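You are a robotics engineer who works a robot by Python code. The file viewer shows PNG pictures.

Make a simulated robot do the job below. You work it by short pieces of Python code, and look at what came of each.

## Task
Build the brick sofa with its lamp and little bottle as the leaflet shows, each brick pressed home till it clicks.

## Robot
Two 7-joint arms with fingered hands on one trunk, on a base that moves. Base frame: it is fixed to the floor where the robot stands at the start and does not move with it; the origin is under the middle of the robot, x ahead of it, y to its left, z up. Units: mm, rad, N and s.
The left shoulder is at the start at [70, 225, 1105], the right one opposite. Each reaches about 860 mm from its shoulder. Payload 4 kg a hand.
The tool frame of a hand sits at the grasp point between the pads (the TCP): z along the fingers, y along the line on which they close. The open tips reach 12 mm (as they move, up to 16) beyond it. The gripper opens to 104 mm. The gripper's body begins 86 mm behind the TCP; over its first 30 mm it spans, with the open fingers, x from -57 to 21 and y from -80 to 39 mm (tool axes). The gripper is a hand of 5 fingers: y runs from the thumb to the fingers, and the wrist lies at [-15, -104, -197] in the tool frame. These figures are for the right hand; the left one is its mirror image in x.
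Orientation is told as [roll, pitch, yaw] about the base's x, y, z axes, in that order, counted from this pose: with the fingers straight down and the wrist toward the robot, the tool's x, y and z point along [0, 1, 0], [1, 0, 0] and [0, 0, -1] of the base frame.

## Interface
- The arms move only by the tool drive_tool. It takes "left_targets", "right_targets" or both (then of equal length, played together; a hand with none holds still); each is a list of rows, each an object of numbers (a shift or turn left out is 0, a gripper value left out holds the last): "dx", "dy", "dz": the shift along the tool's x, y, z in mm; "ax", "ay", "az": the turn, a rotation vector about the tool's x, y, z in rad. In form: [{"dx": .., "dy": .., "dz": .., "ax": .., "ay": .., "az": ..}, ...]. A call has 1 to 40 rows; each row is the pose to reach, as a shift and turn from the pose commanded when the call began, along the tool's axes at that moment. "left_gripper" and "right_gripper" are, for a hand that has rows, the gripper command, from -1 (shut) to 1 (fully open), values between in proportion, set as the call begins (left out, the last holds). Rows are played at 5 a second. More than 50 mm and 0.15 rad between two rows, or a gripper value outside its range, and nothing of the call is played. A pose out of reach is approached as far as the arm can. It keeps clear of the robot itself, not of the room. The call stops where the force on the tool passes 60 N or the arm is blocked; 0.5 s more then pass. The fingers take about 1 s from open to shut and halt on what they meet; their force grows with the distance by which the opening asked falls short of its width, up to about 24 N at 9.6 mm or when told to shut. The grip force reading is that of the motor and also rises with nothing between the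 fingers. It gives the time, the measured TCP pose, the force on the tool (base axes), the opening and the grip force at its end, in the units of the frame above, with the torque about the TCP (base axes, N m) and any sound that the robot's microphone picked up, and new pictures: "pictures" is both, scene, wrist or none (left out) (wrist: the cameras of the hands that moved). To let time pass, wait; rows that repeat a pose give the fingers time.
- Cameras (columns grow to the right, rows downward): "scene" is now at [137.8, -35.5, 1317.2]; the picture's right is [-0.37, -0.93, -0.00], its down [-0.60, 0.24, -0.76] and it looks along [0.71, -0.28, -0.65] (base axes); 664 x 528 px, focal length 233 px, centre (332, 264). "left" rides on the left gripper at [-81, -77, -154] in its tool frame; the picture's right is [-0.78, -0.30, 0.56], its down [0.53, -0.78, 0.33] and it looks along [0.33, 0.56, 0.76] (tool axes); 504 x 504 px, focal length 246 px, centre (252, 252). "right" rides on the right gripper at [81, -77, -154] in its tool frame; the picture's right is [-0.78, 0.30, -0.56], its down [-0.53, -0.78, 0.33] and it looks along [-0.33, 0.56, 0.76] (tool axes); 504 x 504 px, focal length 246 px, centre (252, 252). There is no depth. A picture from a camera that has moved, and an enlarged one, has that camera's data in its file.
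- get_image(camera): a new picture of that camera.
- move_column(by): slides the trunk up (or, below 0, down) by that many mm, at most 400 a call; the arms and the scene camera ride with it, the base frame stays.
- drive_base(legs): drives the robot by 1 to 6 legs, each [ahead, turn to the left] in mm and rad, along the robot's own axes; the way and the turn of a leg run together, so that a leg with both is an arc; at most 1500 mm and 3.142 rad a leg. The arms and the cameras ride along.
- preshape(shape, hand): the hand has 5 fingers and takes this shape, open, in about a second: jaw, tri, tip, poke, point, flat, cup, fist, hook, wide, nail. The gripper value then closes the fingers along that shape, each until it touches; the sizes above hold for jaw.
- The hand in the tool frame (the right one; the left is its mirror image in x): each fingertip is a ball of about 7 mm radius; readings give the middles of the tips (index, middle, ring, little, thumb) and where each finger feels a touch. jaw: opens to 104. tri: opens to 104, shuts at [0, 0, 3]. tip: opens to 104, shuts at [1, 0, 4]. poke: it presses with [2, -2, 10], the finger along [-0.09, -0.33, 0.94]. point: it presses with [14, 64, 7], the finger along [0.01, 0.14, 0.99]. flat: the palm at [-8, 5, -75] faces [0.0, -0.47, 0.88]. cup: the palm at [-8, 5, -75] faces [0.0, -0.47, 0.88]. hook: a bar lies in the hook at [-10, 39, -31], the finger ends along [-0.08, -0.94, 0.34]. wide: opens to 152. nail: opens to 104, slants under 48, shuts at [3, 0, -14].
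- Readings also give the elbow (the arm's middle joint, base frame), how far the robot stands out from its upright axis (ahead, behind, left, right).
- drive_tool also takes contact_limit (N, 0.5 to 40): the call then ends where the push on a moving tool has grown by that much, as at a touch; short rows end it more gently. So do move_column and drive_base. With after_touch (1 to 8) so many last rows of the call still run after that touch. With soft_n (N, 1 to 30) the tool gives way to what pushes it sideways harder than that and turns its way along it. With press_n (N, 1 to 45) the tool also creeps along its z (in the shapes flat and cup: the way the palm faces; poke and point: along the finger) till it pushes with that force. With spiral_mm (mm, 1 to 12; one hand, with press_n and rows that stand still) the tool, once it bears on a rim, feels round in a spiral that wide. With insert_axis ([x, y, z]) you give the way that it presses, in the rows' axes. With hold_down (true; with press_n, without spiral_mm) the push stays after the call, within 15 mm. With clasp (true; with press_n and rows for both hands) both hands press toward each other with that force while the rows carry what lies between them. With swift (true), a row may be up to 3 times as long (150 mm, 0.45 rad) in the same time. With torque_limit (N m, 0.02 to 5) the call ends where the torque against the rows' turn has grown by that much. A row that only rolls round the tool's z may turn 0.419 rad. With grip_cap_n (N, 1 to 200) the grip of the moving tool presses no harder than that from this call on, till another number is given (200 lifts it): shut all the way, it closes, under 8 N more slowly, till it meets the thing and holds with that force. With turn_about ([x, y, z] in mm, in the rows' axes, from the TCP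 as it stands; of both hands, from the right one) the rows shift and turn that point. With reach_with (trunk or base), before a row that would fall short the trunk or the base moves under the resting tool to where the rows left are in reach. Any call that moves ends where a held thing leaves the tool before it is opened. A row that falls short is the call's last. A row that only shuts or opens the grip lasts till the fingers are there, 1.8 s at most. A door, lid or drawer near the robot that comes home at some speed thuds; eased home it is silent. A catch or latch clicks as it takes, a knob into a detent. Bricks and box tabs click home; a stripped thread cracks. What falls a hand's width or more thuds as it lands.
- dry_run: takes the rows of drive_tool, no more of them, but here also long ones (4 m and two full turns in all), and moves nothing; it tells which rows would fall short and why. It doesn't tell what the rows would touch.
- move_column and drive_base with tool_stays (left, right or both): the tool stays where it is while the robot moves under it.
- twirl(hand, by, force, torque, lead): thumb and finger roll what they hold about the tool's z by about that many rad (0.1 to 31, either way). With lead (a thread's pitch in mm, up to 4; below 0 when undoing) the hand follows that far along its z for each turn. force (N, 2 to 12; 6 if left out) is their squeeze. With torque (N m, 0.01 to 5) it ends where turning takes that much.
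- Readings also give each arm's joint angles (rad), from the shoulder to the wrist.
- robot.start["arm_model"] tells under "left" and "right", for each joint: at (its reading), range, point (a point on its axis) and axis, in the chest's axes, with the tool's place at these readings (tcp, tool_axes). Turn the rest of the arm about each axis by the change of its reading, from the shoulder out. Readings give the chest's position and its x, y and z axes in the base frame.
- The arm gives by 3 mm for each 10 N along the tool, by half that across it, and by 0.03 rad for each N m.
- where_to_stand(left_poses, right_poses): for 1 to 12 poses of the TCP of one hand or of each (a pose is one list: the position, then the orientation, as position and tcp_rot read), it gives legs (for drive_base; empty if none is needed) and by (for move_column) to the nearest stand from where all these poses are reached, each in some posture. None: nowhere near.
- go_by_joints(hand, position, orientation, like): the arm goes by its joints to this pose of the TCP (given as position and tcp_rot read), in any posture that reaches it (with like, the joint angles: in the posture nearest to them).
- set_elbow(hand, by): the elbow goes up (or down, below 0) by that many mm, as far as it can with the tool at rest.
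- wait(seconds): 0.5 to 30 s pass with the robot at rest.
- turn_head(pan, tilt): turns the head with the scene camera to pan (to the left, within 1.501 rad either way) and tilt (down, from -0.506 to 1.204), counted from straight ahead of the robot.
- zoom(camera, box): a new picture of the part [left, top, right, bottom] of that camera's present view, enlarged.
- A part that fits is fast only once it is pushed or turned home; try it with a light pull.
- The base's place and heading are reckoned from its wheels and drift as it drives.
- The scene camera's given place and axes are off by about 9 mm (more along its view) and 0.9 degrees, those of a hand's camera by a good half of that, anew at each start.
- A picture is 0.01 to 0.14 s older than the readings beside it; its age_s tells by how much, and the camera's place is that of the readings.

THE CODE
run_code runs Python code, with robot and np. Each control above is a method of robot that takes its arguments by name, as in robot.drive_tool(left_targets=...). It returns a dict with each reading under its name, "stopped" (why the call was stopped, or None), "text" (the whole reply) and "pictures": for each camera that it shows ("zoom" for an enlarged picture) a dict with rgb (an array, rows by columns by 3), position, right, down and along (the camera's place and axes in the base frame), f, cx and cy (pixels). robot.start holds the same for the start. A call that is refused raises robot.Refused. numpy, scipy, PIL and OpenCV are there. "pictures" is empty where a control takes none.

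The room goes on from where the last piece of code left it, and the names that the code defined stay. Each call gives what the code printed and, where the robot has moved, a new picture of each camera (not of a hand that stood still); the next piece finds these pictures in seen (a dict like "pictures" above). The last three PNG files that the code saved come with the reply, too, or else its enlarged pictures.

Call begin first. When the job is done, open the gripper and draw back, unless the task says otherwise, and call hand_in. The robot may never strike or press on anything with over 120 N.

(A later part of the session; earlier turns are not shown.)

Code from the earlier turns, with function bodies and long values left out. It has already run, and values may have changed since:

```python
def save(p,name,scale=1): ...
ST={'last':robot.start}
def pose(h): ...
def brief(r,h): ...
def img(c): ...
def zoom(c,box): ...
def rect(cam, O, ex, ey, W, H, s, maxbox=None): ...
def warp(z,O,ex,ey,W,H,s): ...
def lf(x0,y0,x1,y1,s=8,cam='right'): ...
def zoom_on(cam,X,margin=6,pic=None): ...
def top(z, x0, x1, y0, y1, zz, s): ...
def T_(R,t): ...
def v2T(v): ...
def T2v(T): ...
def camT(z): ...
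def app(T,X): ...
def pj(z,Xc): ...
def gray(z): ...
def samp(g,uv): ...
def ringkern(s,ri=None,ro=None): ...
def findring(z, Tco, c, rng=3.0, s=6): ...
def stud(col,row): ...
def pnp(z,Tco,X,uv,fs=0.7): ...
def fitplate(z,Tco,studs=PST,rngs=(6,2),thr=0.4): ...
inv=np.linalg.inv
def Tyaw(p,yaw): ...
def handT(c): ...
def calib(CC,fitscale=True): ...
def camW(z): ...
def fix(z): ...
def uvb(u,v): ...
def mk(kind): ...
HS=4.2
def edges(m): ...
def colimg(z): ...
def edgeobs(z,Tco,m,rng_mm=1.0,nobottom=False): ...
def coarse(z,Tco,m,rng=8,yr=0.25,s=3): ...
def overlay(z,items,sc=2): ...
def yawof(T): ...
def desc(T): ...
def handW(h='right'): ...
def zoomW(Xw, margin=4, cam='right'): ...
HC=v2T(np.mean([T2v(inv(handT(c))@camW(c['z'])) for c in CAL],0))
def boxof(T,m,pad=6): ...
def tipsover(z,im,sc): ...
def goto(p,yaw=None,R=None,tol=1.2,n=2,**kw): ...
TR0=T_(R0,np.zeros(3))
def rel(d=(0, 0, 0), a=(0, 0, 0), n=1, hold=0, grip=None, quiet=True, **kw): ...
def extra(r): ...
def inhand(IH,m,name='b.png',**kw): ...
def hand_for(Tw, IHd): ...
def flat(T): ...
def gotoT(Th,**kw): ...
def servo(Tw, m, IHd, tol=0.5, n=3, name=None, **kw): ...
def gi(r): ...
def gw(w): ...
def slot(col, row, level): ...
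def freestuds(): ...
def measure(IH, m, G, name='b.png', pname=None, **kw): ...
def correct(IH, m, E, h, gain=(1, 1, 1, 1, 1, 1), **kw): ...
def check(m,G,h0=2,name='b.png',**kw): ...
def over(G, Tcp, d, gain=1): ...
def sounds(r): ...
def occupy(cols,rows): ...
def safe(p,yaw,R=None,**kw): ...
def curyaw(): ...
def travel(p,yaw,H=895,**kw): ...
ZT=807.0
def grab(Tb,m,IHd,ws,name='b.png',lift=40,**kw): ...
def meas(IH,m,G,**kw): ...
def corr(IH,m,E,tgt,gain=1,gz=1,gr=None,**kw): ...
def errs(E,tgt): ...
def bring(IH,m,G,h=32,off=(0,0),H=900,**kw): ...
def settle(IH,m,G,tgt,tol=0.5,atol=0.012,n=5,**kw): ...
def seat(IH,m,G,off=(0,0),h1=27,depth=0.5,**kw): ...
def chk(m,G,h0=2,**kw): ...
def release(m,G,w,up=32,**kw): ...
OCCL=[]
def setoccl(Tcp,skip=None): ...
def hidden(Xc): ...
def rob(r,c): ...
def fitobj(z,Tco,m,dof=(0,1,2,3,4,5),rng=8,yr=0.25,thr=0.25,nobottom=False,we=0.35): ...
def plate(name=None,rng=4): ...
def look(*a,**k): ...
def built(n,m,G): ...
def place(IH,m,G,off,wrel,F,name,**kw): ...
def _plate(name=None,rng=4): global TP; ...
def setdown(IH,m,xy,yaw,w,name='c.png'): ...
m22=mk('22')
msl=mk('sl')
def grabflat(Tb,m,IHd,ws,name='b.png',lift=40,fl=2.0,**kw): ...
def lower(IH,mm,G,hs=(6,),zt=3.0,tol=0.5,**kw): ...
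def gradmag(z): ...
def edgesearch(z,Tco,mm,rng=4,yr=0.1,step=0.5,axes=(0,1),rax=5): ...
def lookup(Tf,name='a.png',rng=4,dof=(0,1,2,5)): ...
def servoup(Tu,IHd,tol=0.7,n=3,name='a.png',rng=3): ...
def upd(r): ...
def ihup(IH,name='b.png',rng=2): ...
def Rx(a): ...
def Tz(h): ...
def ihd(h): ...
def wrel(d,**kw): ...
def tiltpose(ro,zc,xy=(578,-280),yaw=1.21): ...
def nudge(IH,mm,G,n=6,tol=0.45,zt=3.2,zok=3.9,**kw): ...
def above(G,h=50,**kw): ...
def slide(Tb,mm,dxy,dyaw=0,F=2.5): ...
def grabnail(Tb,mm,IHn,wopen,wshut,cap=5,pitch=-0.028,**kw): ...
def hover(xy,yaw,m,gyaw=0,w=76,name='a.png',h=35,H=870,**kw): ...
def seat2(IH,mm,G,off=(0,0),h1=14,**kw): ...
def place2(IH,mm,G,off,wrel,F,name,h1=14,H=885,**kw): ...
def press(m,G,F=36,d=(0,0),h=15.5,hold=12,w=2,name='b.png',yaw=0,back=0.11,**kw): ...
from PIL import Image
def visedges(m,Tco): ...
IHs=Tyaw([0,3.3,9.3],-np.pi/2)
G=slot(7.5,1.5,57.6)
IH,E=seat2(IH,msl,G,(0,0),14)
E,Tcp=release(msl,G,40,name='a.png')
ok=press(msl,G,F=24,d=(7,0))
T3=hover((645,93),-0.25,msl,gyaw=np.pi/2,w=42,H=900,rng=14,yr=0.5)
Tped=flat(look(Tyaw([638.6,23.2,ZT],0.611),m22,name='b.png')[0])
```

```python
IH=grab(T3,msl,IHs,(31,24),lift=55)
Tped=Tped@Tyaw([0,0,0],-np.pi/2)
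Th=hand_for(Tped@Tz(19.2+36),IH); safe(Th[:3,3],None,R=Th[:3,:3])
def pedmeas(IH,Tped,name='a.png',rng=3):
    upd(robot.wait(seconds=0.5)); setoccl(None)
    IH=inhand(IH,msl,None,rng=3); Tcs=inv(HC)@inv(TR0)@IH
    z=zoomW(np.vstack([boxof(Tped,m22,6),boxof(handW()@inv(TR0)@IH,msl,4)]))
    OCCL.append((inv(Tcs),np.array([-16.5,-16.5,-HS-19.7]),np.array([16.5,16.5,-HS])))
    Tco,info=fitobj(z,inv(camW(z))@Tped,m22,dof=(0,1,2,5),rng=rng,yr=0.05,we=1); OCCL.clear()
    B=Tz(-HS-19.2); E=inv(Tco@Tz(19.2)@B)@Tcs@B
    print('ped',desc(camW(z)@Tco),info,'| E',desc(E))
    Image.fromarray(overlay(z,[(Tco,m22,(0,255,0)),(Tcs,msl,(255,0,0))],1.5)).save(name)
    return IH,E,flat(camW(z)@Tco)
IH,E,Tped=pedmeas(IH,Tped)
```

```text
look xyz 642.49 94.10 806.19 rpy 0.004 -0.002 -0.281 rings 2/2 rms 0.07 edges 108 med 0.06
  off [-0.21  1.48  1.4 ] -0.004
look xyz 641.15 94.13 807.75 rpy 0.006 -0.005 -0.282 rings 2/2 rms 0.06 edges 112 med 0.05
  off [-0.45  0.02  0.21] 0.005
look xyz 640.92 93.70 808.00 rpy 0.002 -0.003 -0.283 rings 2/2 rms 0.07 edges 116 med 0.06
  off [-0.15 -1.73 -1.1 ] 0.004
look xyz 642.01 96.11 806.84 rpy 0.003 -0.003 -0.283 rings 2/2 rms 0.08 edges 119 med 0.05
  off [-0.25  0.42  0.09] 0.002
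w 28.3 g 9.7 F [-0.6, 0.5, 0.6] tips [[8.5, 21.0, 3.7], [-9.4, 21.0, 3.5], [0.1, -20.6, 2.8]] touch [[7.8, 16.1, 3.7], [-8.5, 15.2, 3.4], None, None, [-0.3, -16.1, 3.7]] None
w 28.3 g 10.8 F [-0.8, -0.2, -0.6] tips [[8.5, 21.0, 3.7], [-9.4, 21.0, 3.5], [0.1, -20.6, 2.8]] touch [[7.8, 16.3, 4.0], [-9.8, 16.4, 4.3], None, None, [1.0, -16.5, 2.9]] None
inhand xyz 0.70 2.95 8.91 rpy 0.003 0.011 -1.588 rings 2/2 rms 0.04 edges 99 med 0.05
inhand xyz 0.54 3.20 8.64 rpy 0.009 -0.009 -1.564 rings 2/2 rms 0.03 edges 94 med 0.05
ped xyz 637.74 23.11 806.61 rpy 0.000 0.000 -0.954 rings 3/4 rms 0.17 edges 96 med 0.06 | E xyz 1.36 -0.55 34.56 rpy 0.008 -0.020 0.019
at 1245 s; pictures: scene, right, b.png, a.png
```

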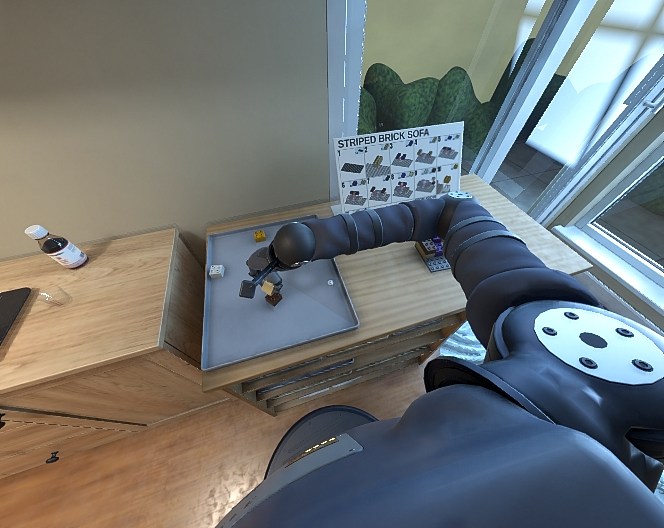

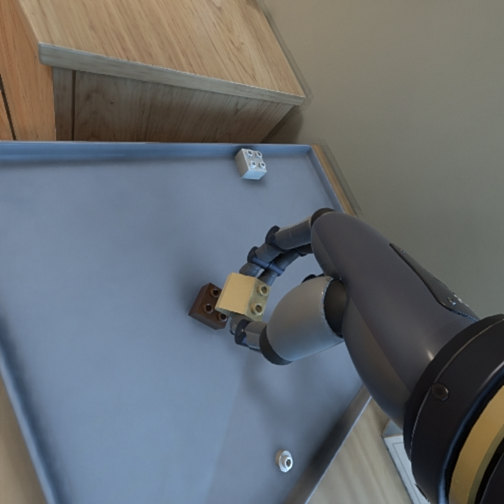

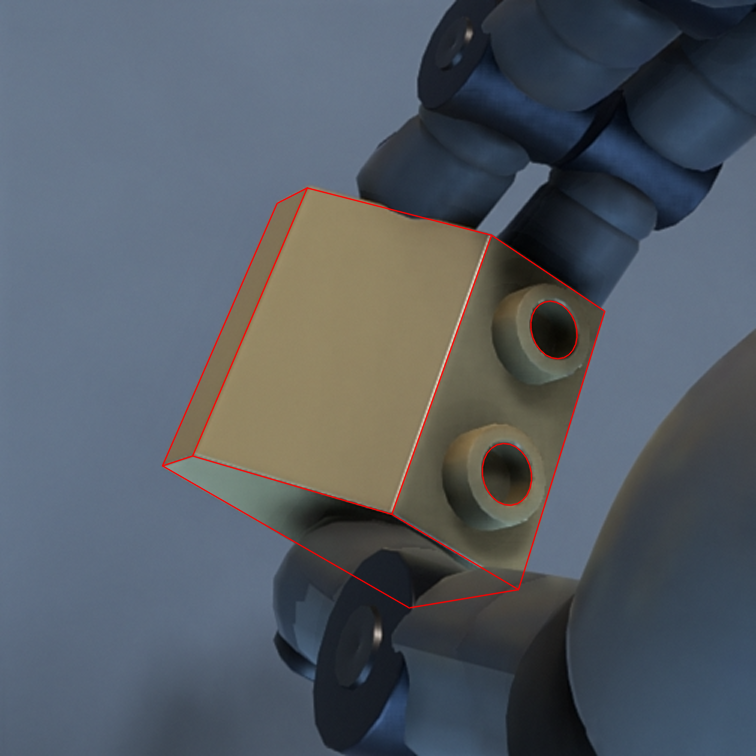

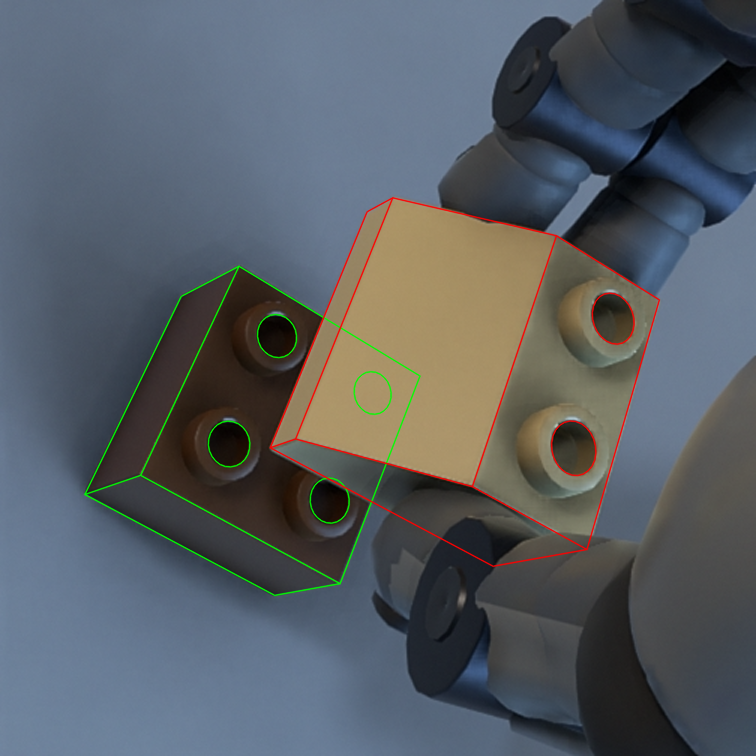

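```python
corr(IH,msl,E,[0,0,22]); IH,E,Tped=pedmeas(IH,Tped,rng=2)
corr(IH,msl,E,[0,0,8],gain=0.7,contact_limit=2); IH,E,Tped=pedmeas(IH,Tped,'b.png',rng=0)
```

```text
inhand xyz 0.46 3.30 8.83 rpy 0.007 -0.010 -1.565 rings 2/2 rms 0.04 edges 94 med 0.06
ped xyz 638.14 22.89 808.36 rpy 0.000 -0.000 -0.954 rings 0/4 rms -1.00 edges 84 med 0.05 | E xyz -0.15 -0.25 20.98 rpy -0.000 0.002 0.000
inhand xyz 0.69 3.62 9.03 rpy -0.002 -0.001 -1.598 rings 2/2 rms 0.04 edges 99 med 0.07
ped xyz 637.31 22.46 807.43 rpy 0.000 0.000 -0.957 rings 0/4 rms -1.00 edges 72 med 0.03 | E xyz -0.97 1.43 6.59 rpy -0.011 0.013 -0.030
at 1248 s; pictures: scene, right, a.png, b.png
```

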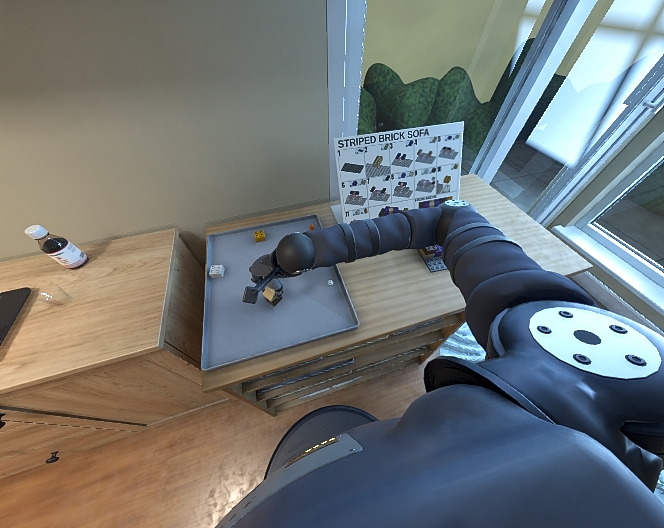

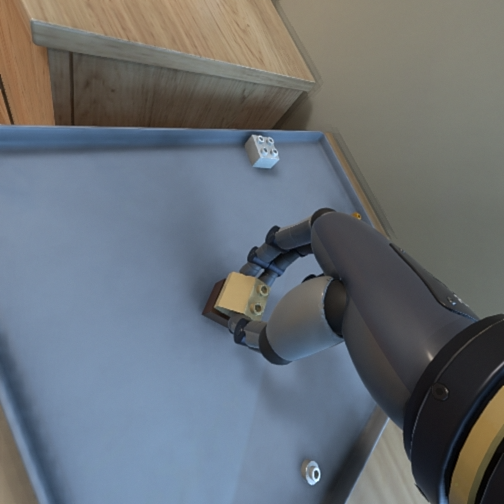

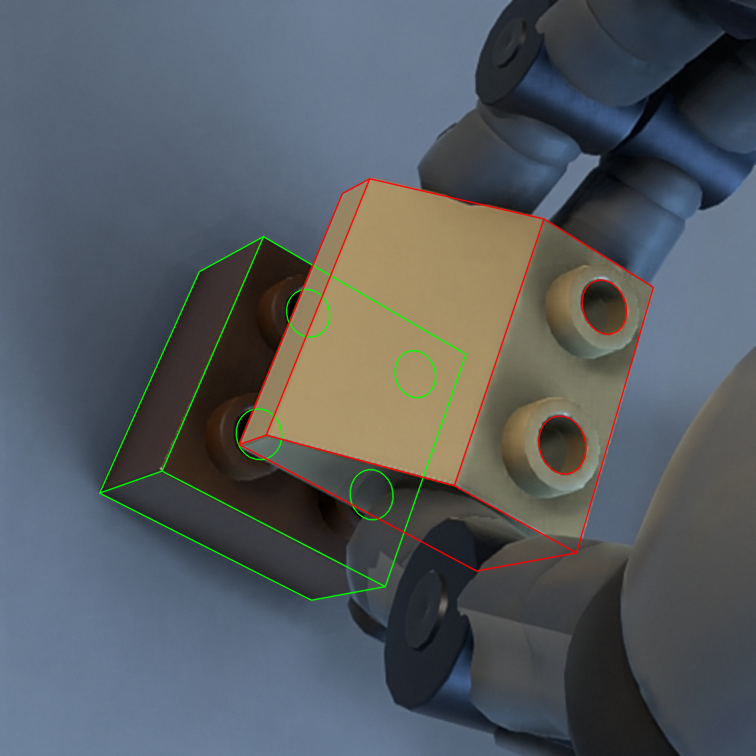

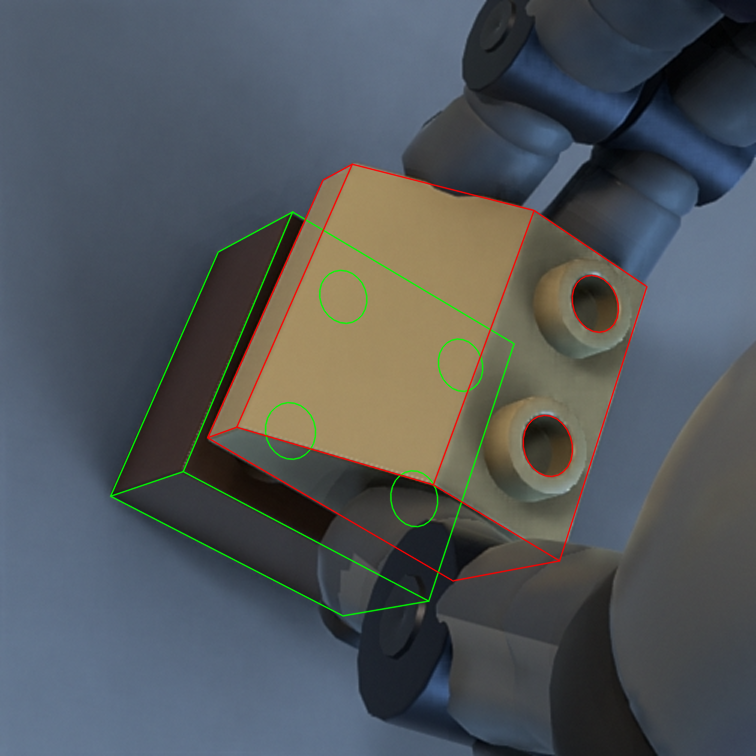

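```python
for i in range(3):
    if errs(E,[0,0,6.5])[0]<0.6: break
    corr(IH,msl,E,[0,0,6.3],gain=0.6,gz=0.6,contact_limit=2); IH,E,Tped=pedmeas(IH,Tped,'b.png',rng=0)
for i in range(4):
    r=corr(IH,msl,E,[0,0,3.3],gain=0.5,gr=0.3,n=3,contact_limit=1.5); print(r['right_contact_force']); IH,E,Tped=pedmeas(IH,Tped,'b.png',rng=0)
    if E[2,3]<4.2 or r['stopped']: break
r=rel(grip=gw(42),hold=3); sounds(r); r=rel((0,0,32),n=3); sounds(r)
T3=look(Tped@Tz(22.7),msl,name='a.png',rng=3)[0]
```

```text
inhand xyz 0.87 2.86 9.11 rpy -0.004 0.013 -1.586 rings 2/2 rms 0.04 edges 101 med 0.07
ped xyz 637.75 22.71 806.96 rpy 0.000 0.000 -0.957 rings 0/4 rms -1.00 edges 74 med 0.04 | E xyz -0.34 1.83 6.84 rpy -0.006 0.015 -0.004
inhand xyz 0.89 2.82 9.07 rpy -0.003 0.013 -1.585 rings 2/2 rms 0.04 edges 99 med 0.06
ped xyz 636.44 24.26 809.01 rpy -0.000 -0.000 -0.957 rings 0/4 rms -1.00 edges 71 med 0.04 | E xyz 0.61 -0.20 6.17 rpy -0.007 0.003 -0.003
inhand xyz 0.88 2.84 9.10 rpy -0.004 0.013 -1.586 rings 2/2 rms 0.04 edges 99 med 0.07
ped xyz 637.92 22.93 808.41 rpy 0.000 0.000 -0.956 rings 0/4 rms -1.00 edges 74 med 0.03 | E xyz 0.21 0.01 6.63 rpy 0.001 0.006 0.005
[-0.3, 0.4, 0.3]
inhand xyz 0.90 2.80 9.05 rpy -0.004 0.014 -1.585 rings 2/2 rms 0.04 edges 99 med 0.07
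ped xyz 638.56 23.46 808.41 rpy 0.000 0.000 -0.956 rings 0/4 rms -1.00 edges 72 med 0.04 | E xyz 0.32 0.40 3.72 rpy 0.001 0.009 0.006
look xyz 638.53 23.66 831.53 rpy 0.002 0.002 -0.962 rings 2/2 rms 0.06 edges 100 med 0.07
at 1256 s; pictures: scene, right, b.png, a.png
```

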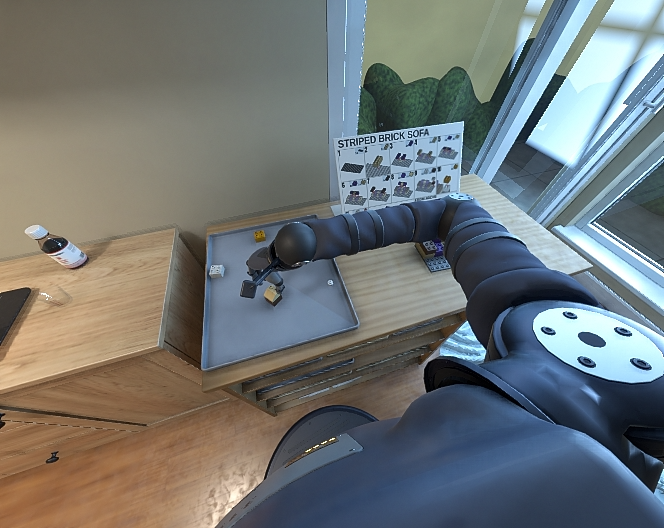

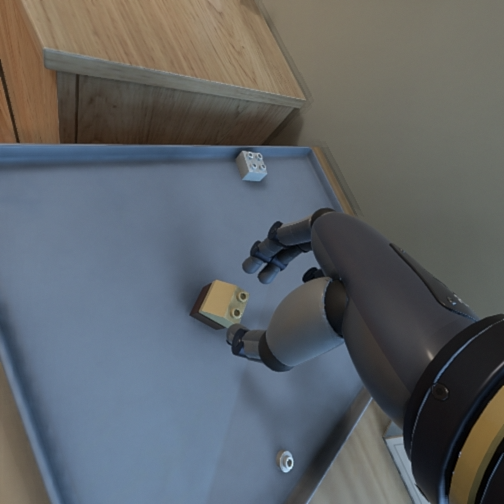

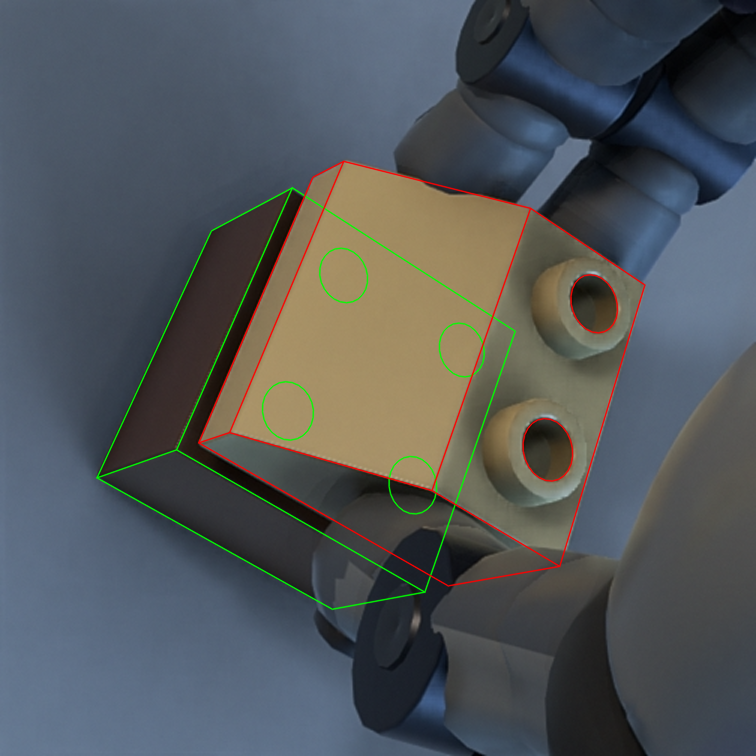

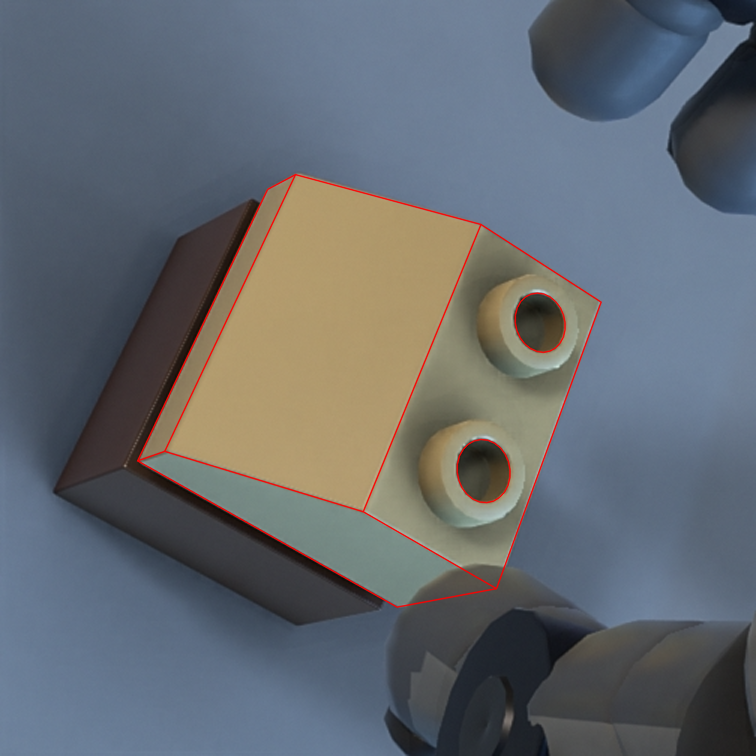

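```python
T3=flat(T3)
r=rel((0,0,8)); safe(T3[:3,3]+[0,0,32],-0.2); safe(T3[:3,3]+[0,0,32],-0.962)
IHf=Tyaw([0,0,16.9],0)
gotoT(hand_for(T3,Tz(-25)@IHf),n=1)
T3,IH=servo(T3,msl,Tz(-25)@IHf,tol=1.0,n=2,rng=4)
r=rel(IH[:3,3]-IHf[:3,3],n=5,contact_limit=2)
assert not r['stopped']
T3,IH=servo(flat(T3),msl,IHf,tol=0.7,n=4,rng=3)
r=rel((0,0,0),(0,-0.03,0))
IH=inhand(IH,msl,'a.png',rng=3)
tp=np.array(ST['last']['right_fingertips'])[[0,1,4]]; print(app(inv(IH)@TR0,tp)+[0,0,23.7])
```

```text
look xyz 638.24 24.51 829.84 rpy -0.002 0.011 -0.959 rings 2/2 rms 0.07 edges 103 med 0.04
  off [-1.53 -0.68 -2.03] 0.008
look xyz 639.20 24.41 830.11 rpy -0.001 0.008 -0.959 rings 2/2 rms 0.07 edges 109 med 0.04
  off [0.26 0.37 0.78] -0.001
look xyz 638.98 24.41 830.89 rpy -0.002 0.008 -0.958 rings 2/2 rms 0.04 edges 118 med 0.06
  off [-0.5  -0.06 -1.41] 0.0
look xyz 639.65 23.69 829.72 rpy -0.001 0.009 -0.956 rings 2/2 rms 0.04 edges 118 med 0.06
  off [0.26 0.05 0.33] 0.001
inhand xyz 1.55 -0.42 17.40 rpy -0.002 0.033 0.002 rings 2/2 rms 0.05 edges 114 med 0.07
[[ 27.86   8.4    3.23]
 [ 27.21  -9.2    3.58]
 [-30.75   0.31   1.97]]
at 1266 s; pictures: scene, right, a.png
```

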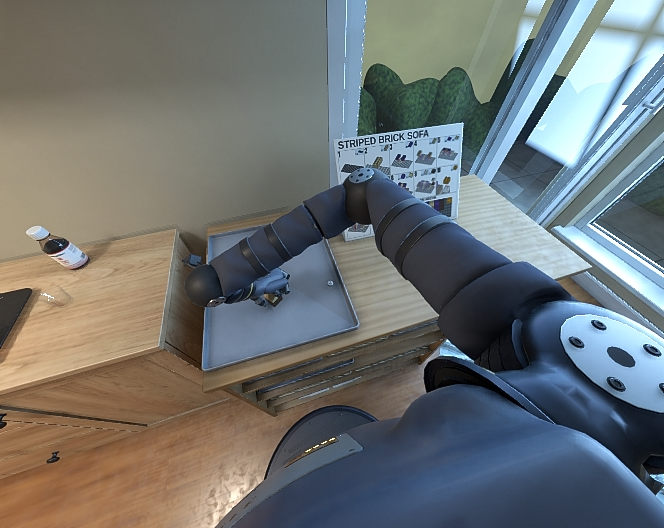

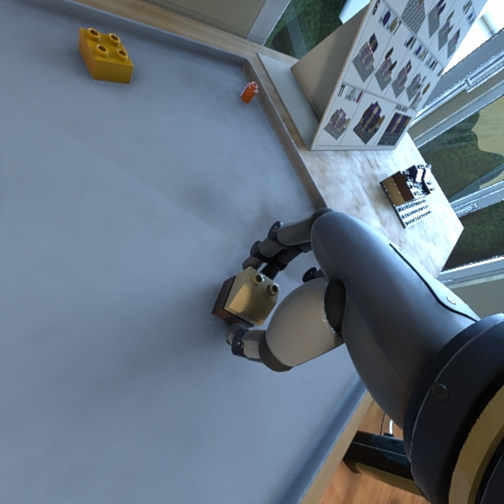

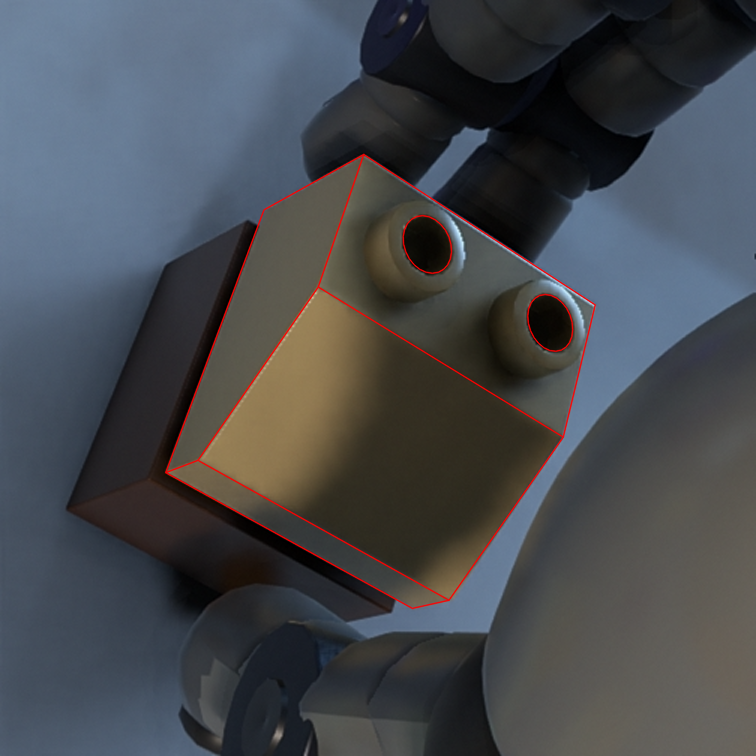

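```python
r=rel((1.0,-0.3,0.7))
for w in (32,25): r=rel(grip=gw(w),hold=3)
gi(r); IH=inhand(IH@Tyaw([-1,0,-0.7],0),msl,None,rng=3)
tp=np.array(ST['last']['right_fingertips'])[[0,1,4]]; print(app(inv(IH)@TR0,tp)+[0,0,23.7])
r=rel((0,0,4),n=3); gi(r); sounds(r); IH=inhand(IH,msl,'a.png',rng=3)
upd(robot.wait(seconds=6)); IH=inhand(IH,msl,'b.png',rng=3)
tp=np.array(ST['last']['right_fingertips'])[[0,1,4]]; print(app(inv(IH)@TR0,tp)+[0,0,23.7])
```

```text
w 27.6 g 7.8 F [-0.3, 0.0, 0.2] tips [[8.2, 20.8, 3.9], [-8.9, 20.9, 4.1], [0.1, -20.6, 2.9]] touch [[7.7, 15.6, 3.7], [-9.1, 16.1, 4.2], None, None, [-0.1, -16.4, 3.3]] None
inhand xyz 0.93 1.14 16.46 rpy 0.002 0.038 -0.034 rings 2/2 rms 0.03 edges 100 med 0.06
[[ 20.38   7.69   4.08]
 [ 21.06  -9.4    3.94]
 [-20.74  -1.8    3.54]]
w 28.9 g 9.2 F [0.5, -0.1, 0.3] tips [[8.2, 20.8, 3.9], [-8.9, 20.9, 4.1], [0.1, -20.6, 2.9]] touch [[7.8, 15.6, 2.7], [-7.4, 16.6, 3.9], None, None, [-0.5, -15.4, 2.9]] None
inhand xyz 0.79 1.03 16.68 rpy 0.013 0.032 -0.032 rings 2/2 rms 0.03 edges 98 med 0.05
inhand xyz 0.88 0.99 16.59 rpy 0.018 0.033 -0.032 rings 2/2 rms 0.03 edges 96 med 0.06
[[ 20.34   7.49   3.73]
 [ 21.03  -8.28   4.64]
 [-20.79  -1.96   3.55]]
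at 1276 s; pictures: scene, right, a.png, b.png
```

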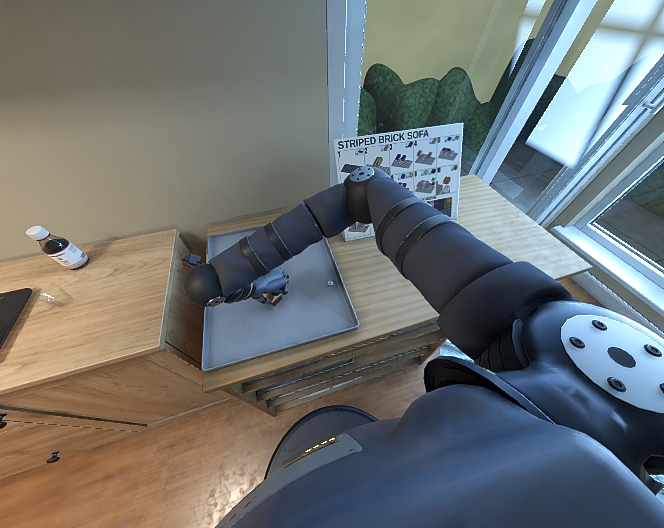

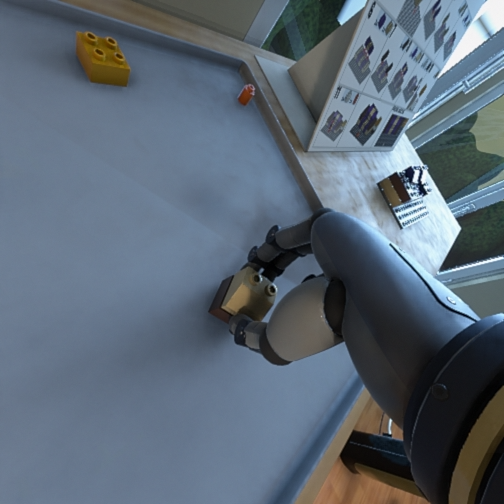

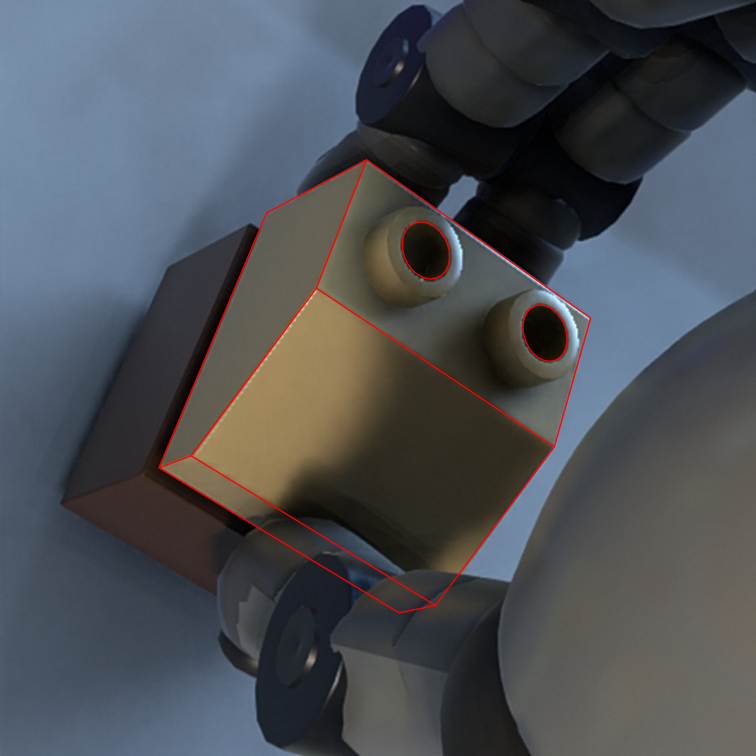

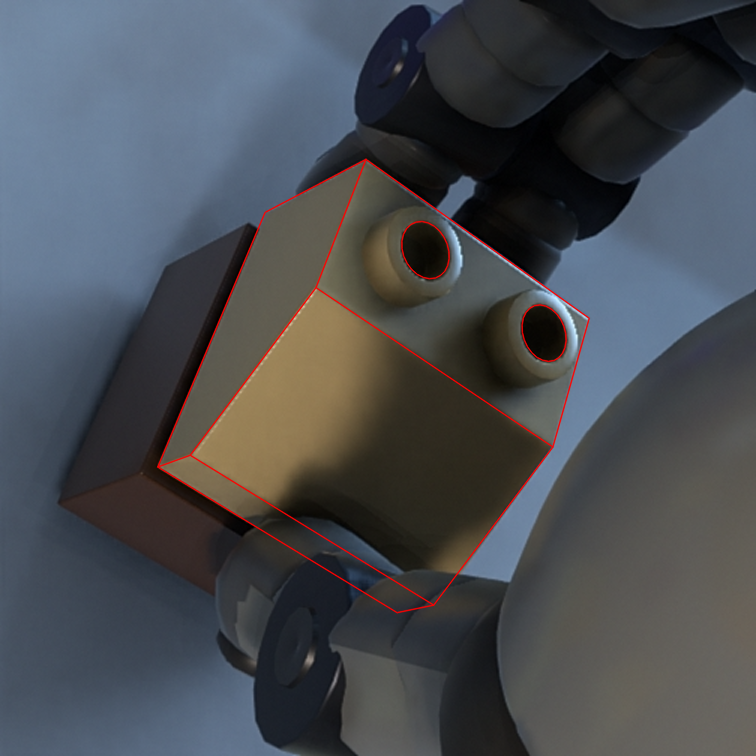

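```python
print(ST['last']['right_position'], desc(handW()@inv(TR0)@IH))
Tp2=(handW()@inv(TR0)@IH)@Tz(-22.7)
IH,E,Tp2=pedmeas(IH,Tp2,'a.png',rng=0)
r=rel((0,0,4),n=3); gi(r); sounds(r)
Tp2=(handW()@inv(TR0)@IH)@Tz(-22.7)
IH,E,Tp2=pedmeas(IH,Tp2,'b.png',rng=0)
```

```text
[636.6, 23.4, 815.9] xyz 637.62 23.58 832.51 rpy 0.022 0.006 -0.992
inhand xyz 0.86 1.03 16.64 rpy 0.018 0.035 -0.033 rings 2/2 rms 0.03 edges 98 med 0.06
ped xyz 638.24 23.14 808.64 rpy 0.022 0.006 -0.987 rings 0/4 rms -1.00 edges 52 med 0.05 | E xyz -1.03 0.89 5.76 rpy -0.000 -0.001 -0.005
w 28.7 g 9.6 F [0.0, 0.0, 0.1] tips [[8.2, 20.8, 3.9], [-9.3, 20.4, 3.7], [0.1, -20.6, 2.9]] touch [[8.8, 15.6, 3.0], [-8.7, 16.0, 2.6], None, None, [0.6, -15.9, 2.9]] None
inhand xyz 0.81 0.81 16.57 rpy 0.016 0.035 -0.029 rings 2/2 rms 0.03 edges 101 med 0.06
ped xyz 637.44 22.76 811.86 rpy 0.020 0.008 -0.983 rings 0/4 rms -1.00 edges 64 med 0.06 | E xyz -1.04 0.99 5.83 rpy -0.003 -0.001 -0.005
at 1278 s; pictures: scene, right, a.png, b.png
```

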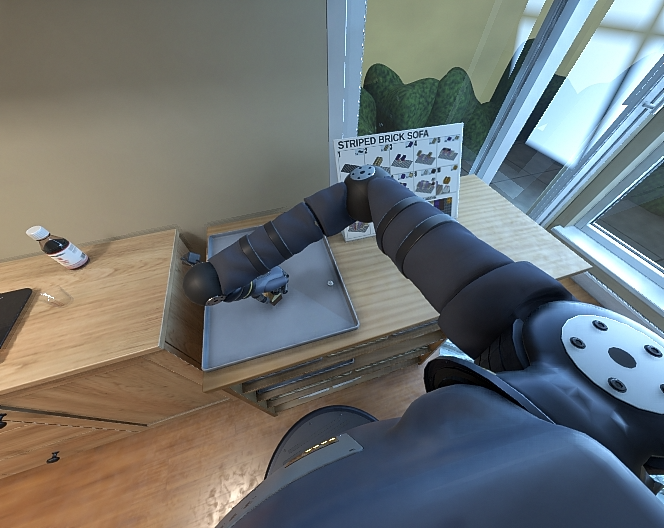

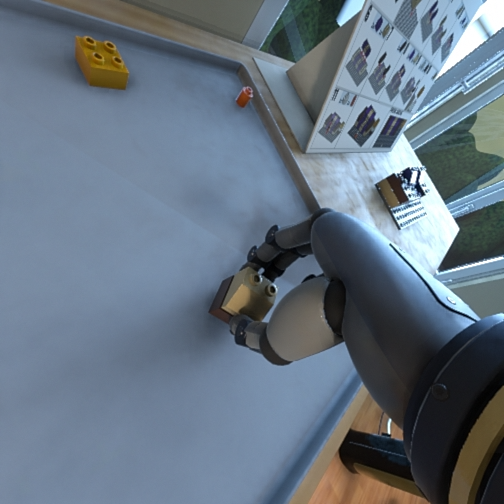

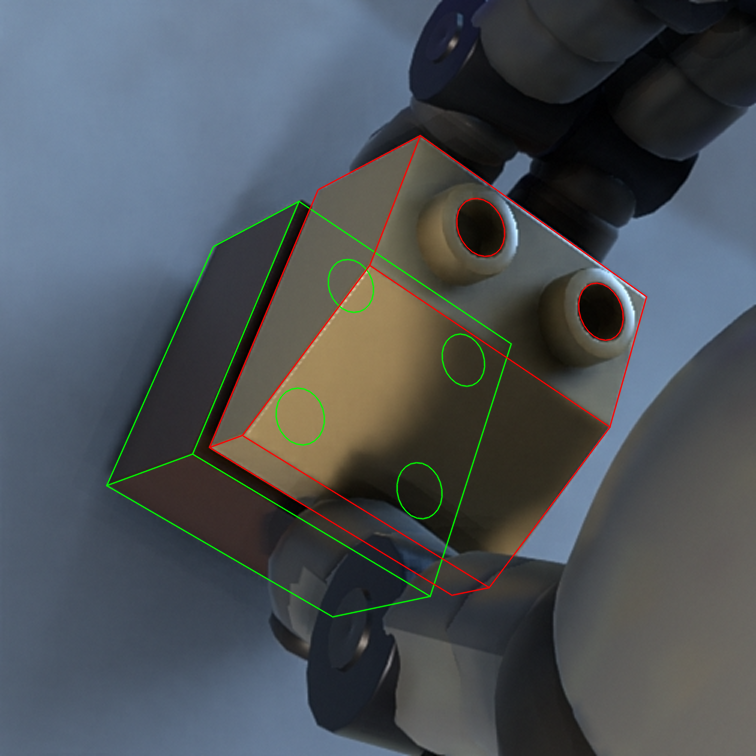

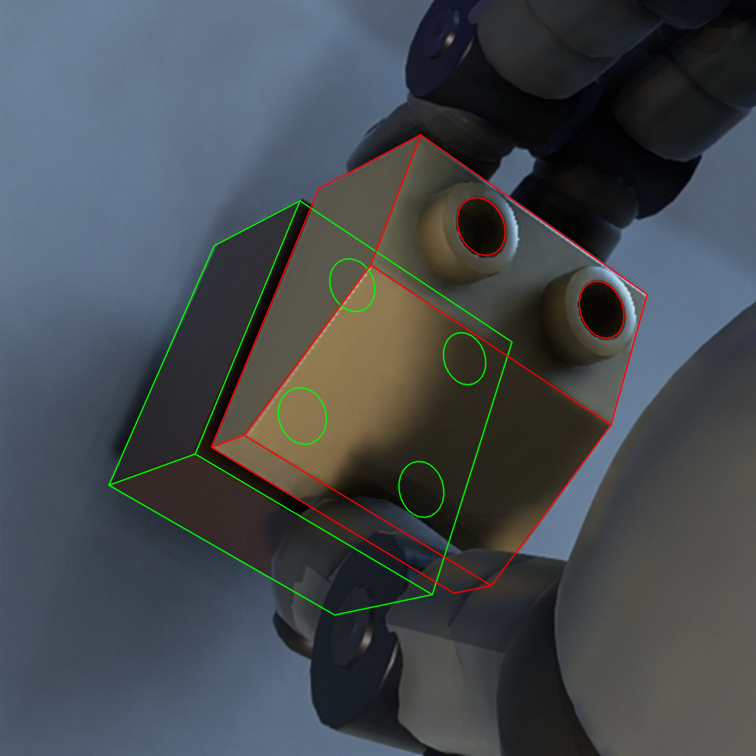

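```python
r=rel((0,0,0),(0,-0.16,0),n=3); sounds(r)
r=wrel((0,0,-9),n=18,contact_limit=1.5); gi(r); sounds(r)
Tp2=(handW()@inv(TR0)@IH)@Tz(-22.7)
IH,E,Tp2=pedmeas(IH,Tp2,'a.png',rng=0); print(ST['last']['right_position'],ST['last']['right_mean force'])
```

```text
right p [636.6, 23.7, 815.9] rpy [0.005, -0.186, -0.958] F [0.2, -1.0, 0.5] w 28.3 g 9.1 stop stopped in row 15 (right hand): the force on the tool changed by as much as was asked; the commanded pose now lies on the row's line, as far along as the tool got {}
w 28.3 g 9.1 F [0.2, -1.0, 0.5] tips [[9.6, 20.8, 4.0], [-8.1, 20.9, 3.5], [0.6, -20.8, 1.7]] touch [[9.4, 16.0, 3.9], [-8.0, 16.2, 3.9], None, None, [0.3, -15.9, 3.2]] stopped in row 15 (right hand): the force on the tool changed by as much as was asked; the commanded pose now lies on the row's line, as far along as the tool got
inhand xyz 1.18 1.29 16.61 rpy -0.005 0.039 -0.018 rings 2/2 rms 0.02 edges 99 med 0.06
ped xyz 637.23 24.04 812.69 rpy 0.033 -0.149 -1.032 rings 0/4 rms -1.00 edges 19 med 0.12 | E xyz 2.24 2.04 -0.19 rpy -0.023 0.003 0.053
[636.6, 23.7, 815.9] [0.27, 0.22, 0.74]
at 1283 s; pictures: scene, right, a.png
```

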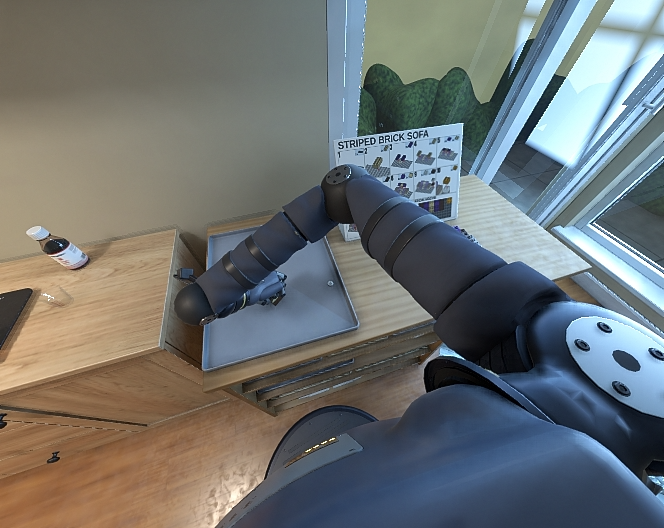

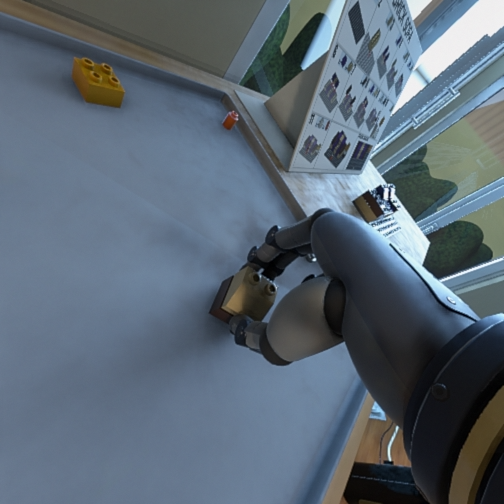

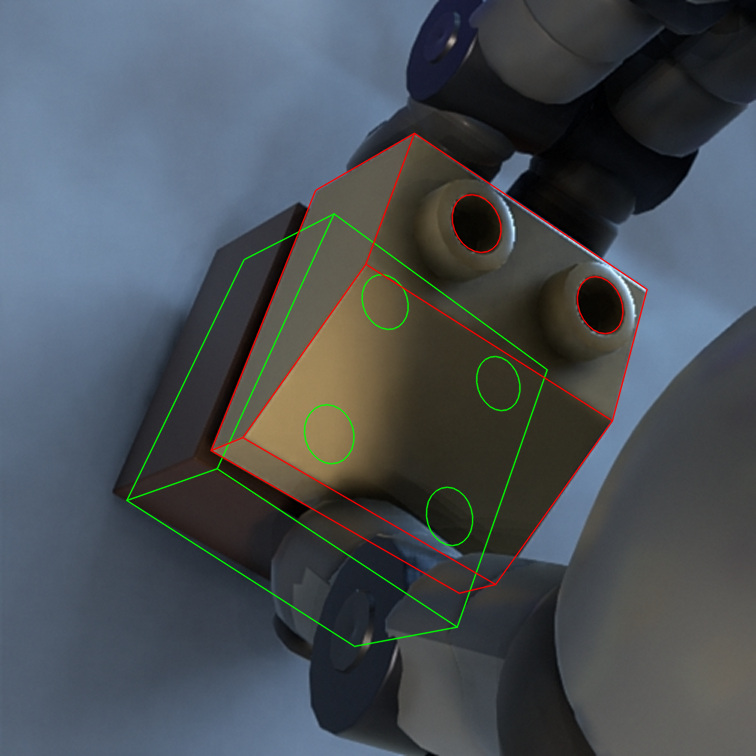

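```python
def pair(name):
    z=zoomW(boxof(handW()@inv(TR0)@IH@Tz(-12),msl,20)); save(z,name,1.5)
r=rel(hold=5,press_n=2.5); gi(r); sounds(r); pair('a.png')
r=rel((10,0,-1.8),n=10,press_n=2.5); gi(r); sounds(r); pair('b.png')
IH=inhand(IH,msl,None,rng=3); print(ST['last']['right_position'])
```

```text
w 28.2 g 9.0 F [0.8, -0.9, 2.4] tips [[8.1, 21.6, 4.0], [-9.0, 21.2, 4.2], [1.1, -21.7, 2.4]] touch [[8.1, 16.6, 4.3], [-9.4, 16.9, 3.9], None, None, [0.3, -14.9, 3.4]] None
w 28.1 g 8.1 F [0.1, 0.0, 3.1] tips [[8.6, 21.6, 3.8], [-9.0, 21.2, 4.2], [0.2, -21.2, 2.0]] touch [[8.3, 15.4, 3.9], [-8.7, 15.7, 4.5], None, None, [-0.2, -16.2, 3.1]] None
inhand xyz 1.28 0.94 16.98 rpy 0.006 0.048 -0.035 rings 2/2 rms 0.03 edges 103 med 0.07
[643.4, 16.1, 813.5]
at 1287 s; pictures: scene, right, a.png, b.png
```

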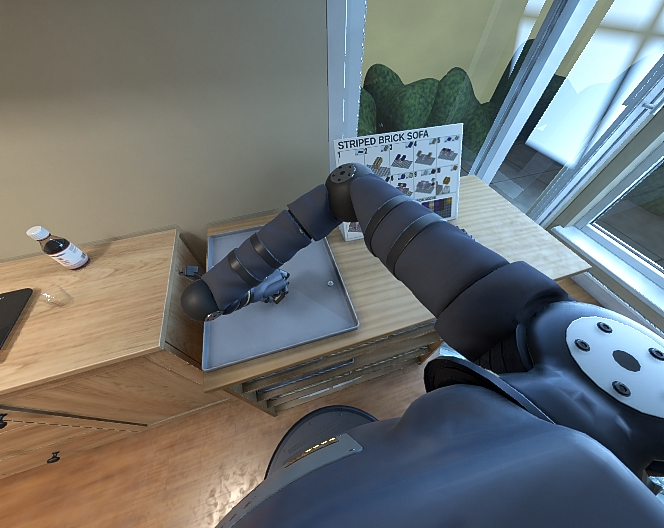

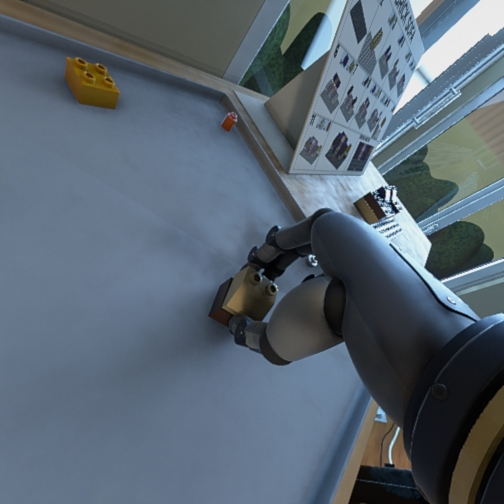

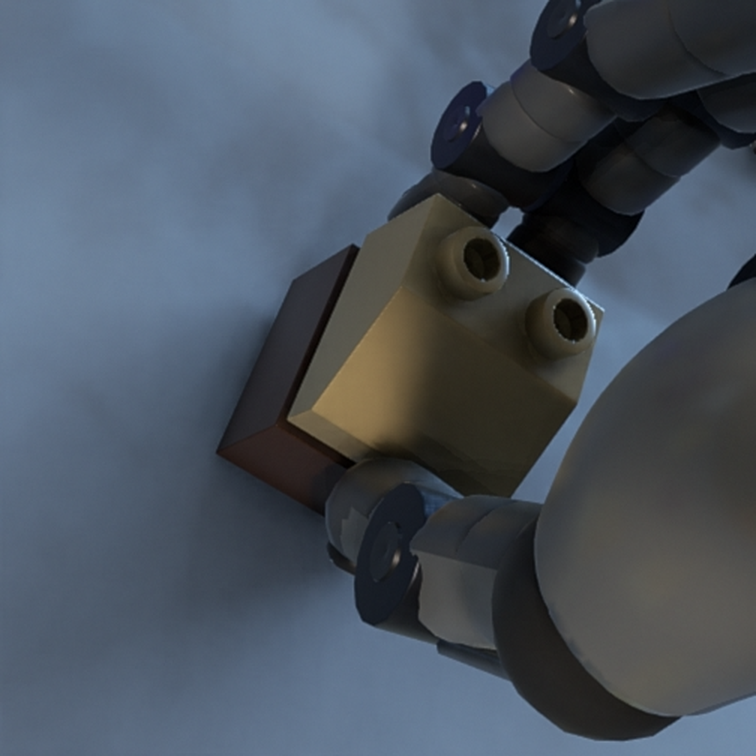

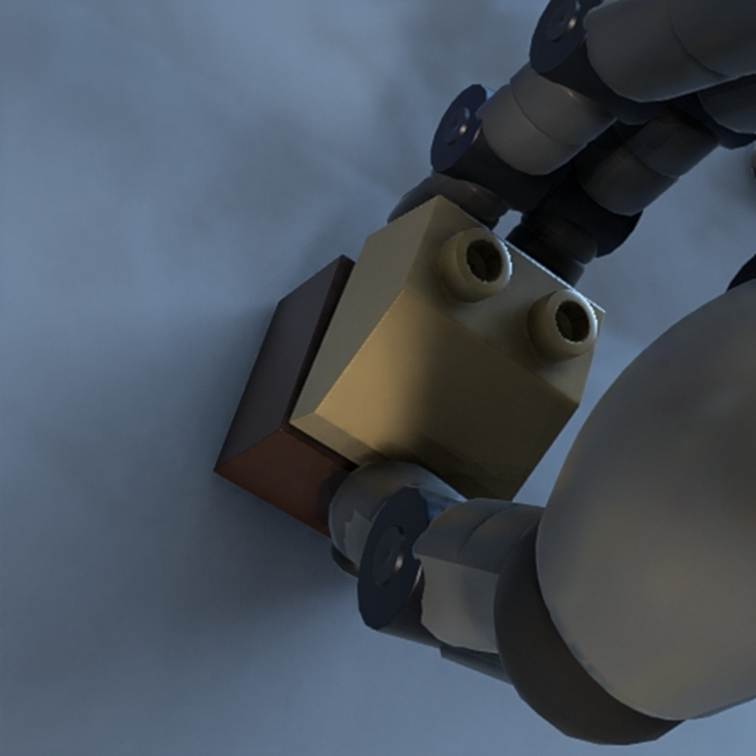

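```python
r=wrel((0,0,7),n=5); gi(r); sounds(r); pair('a.png')
IH=inhand(IH,msl,None,rng=3); print(ST['last']['right_position'])
```

```text
w 27.7 g 8.6 F [0.7, -0.2, -0.7] tips [[8.6, 21.6, 3.8], [-9.0, 21.2, 4.2], [0.2, -21.2, 2.0]] touch [[9.2, 15.9, 3.3], [-9.4, 16.7, 3.6], None, None, [0.4, -16.4, 3.3]] None
inhand xyz 0.87 1.03 16.26 rpy -0.011 0.017 -0.030 rings 2/2 rms 0.02 edges 101 med 0.06
[645.0, 16.6, 820.2]
at 1289 s; pictures: scene, right, a.png
```

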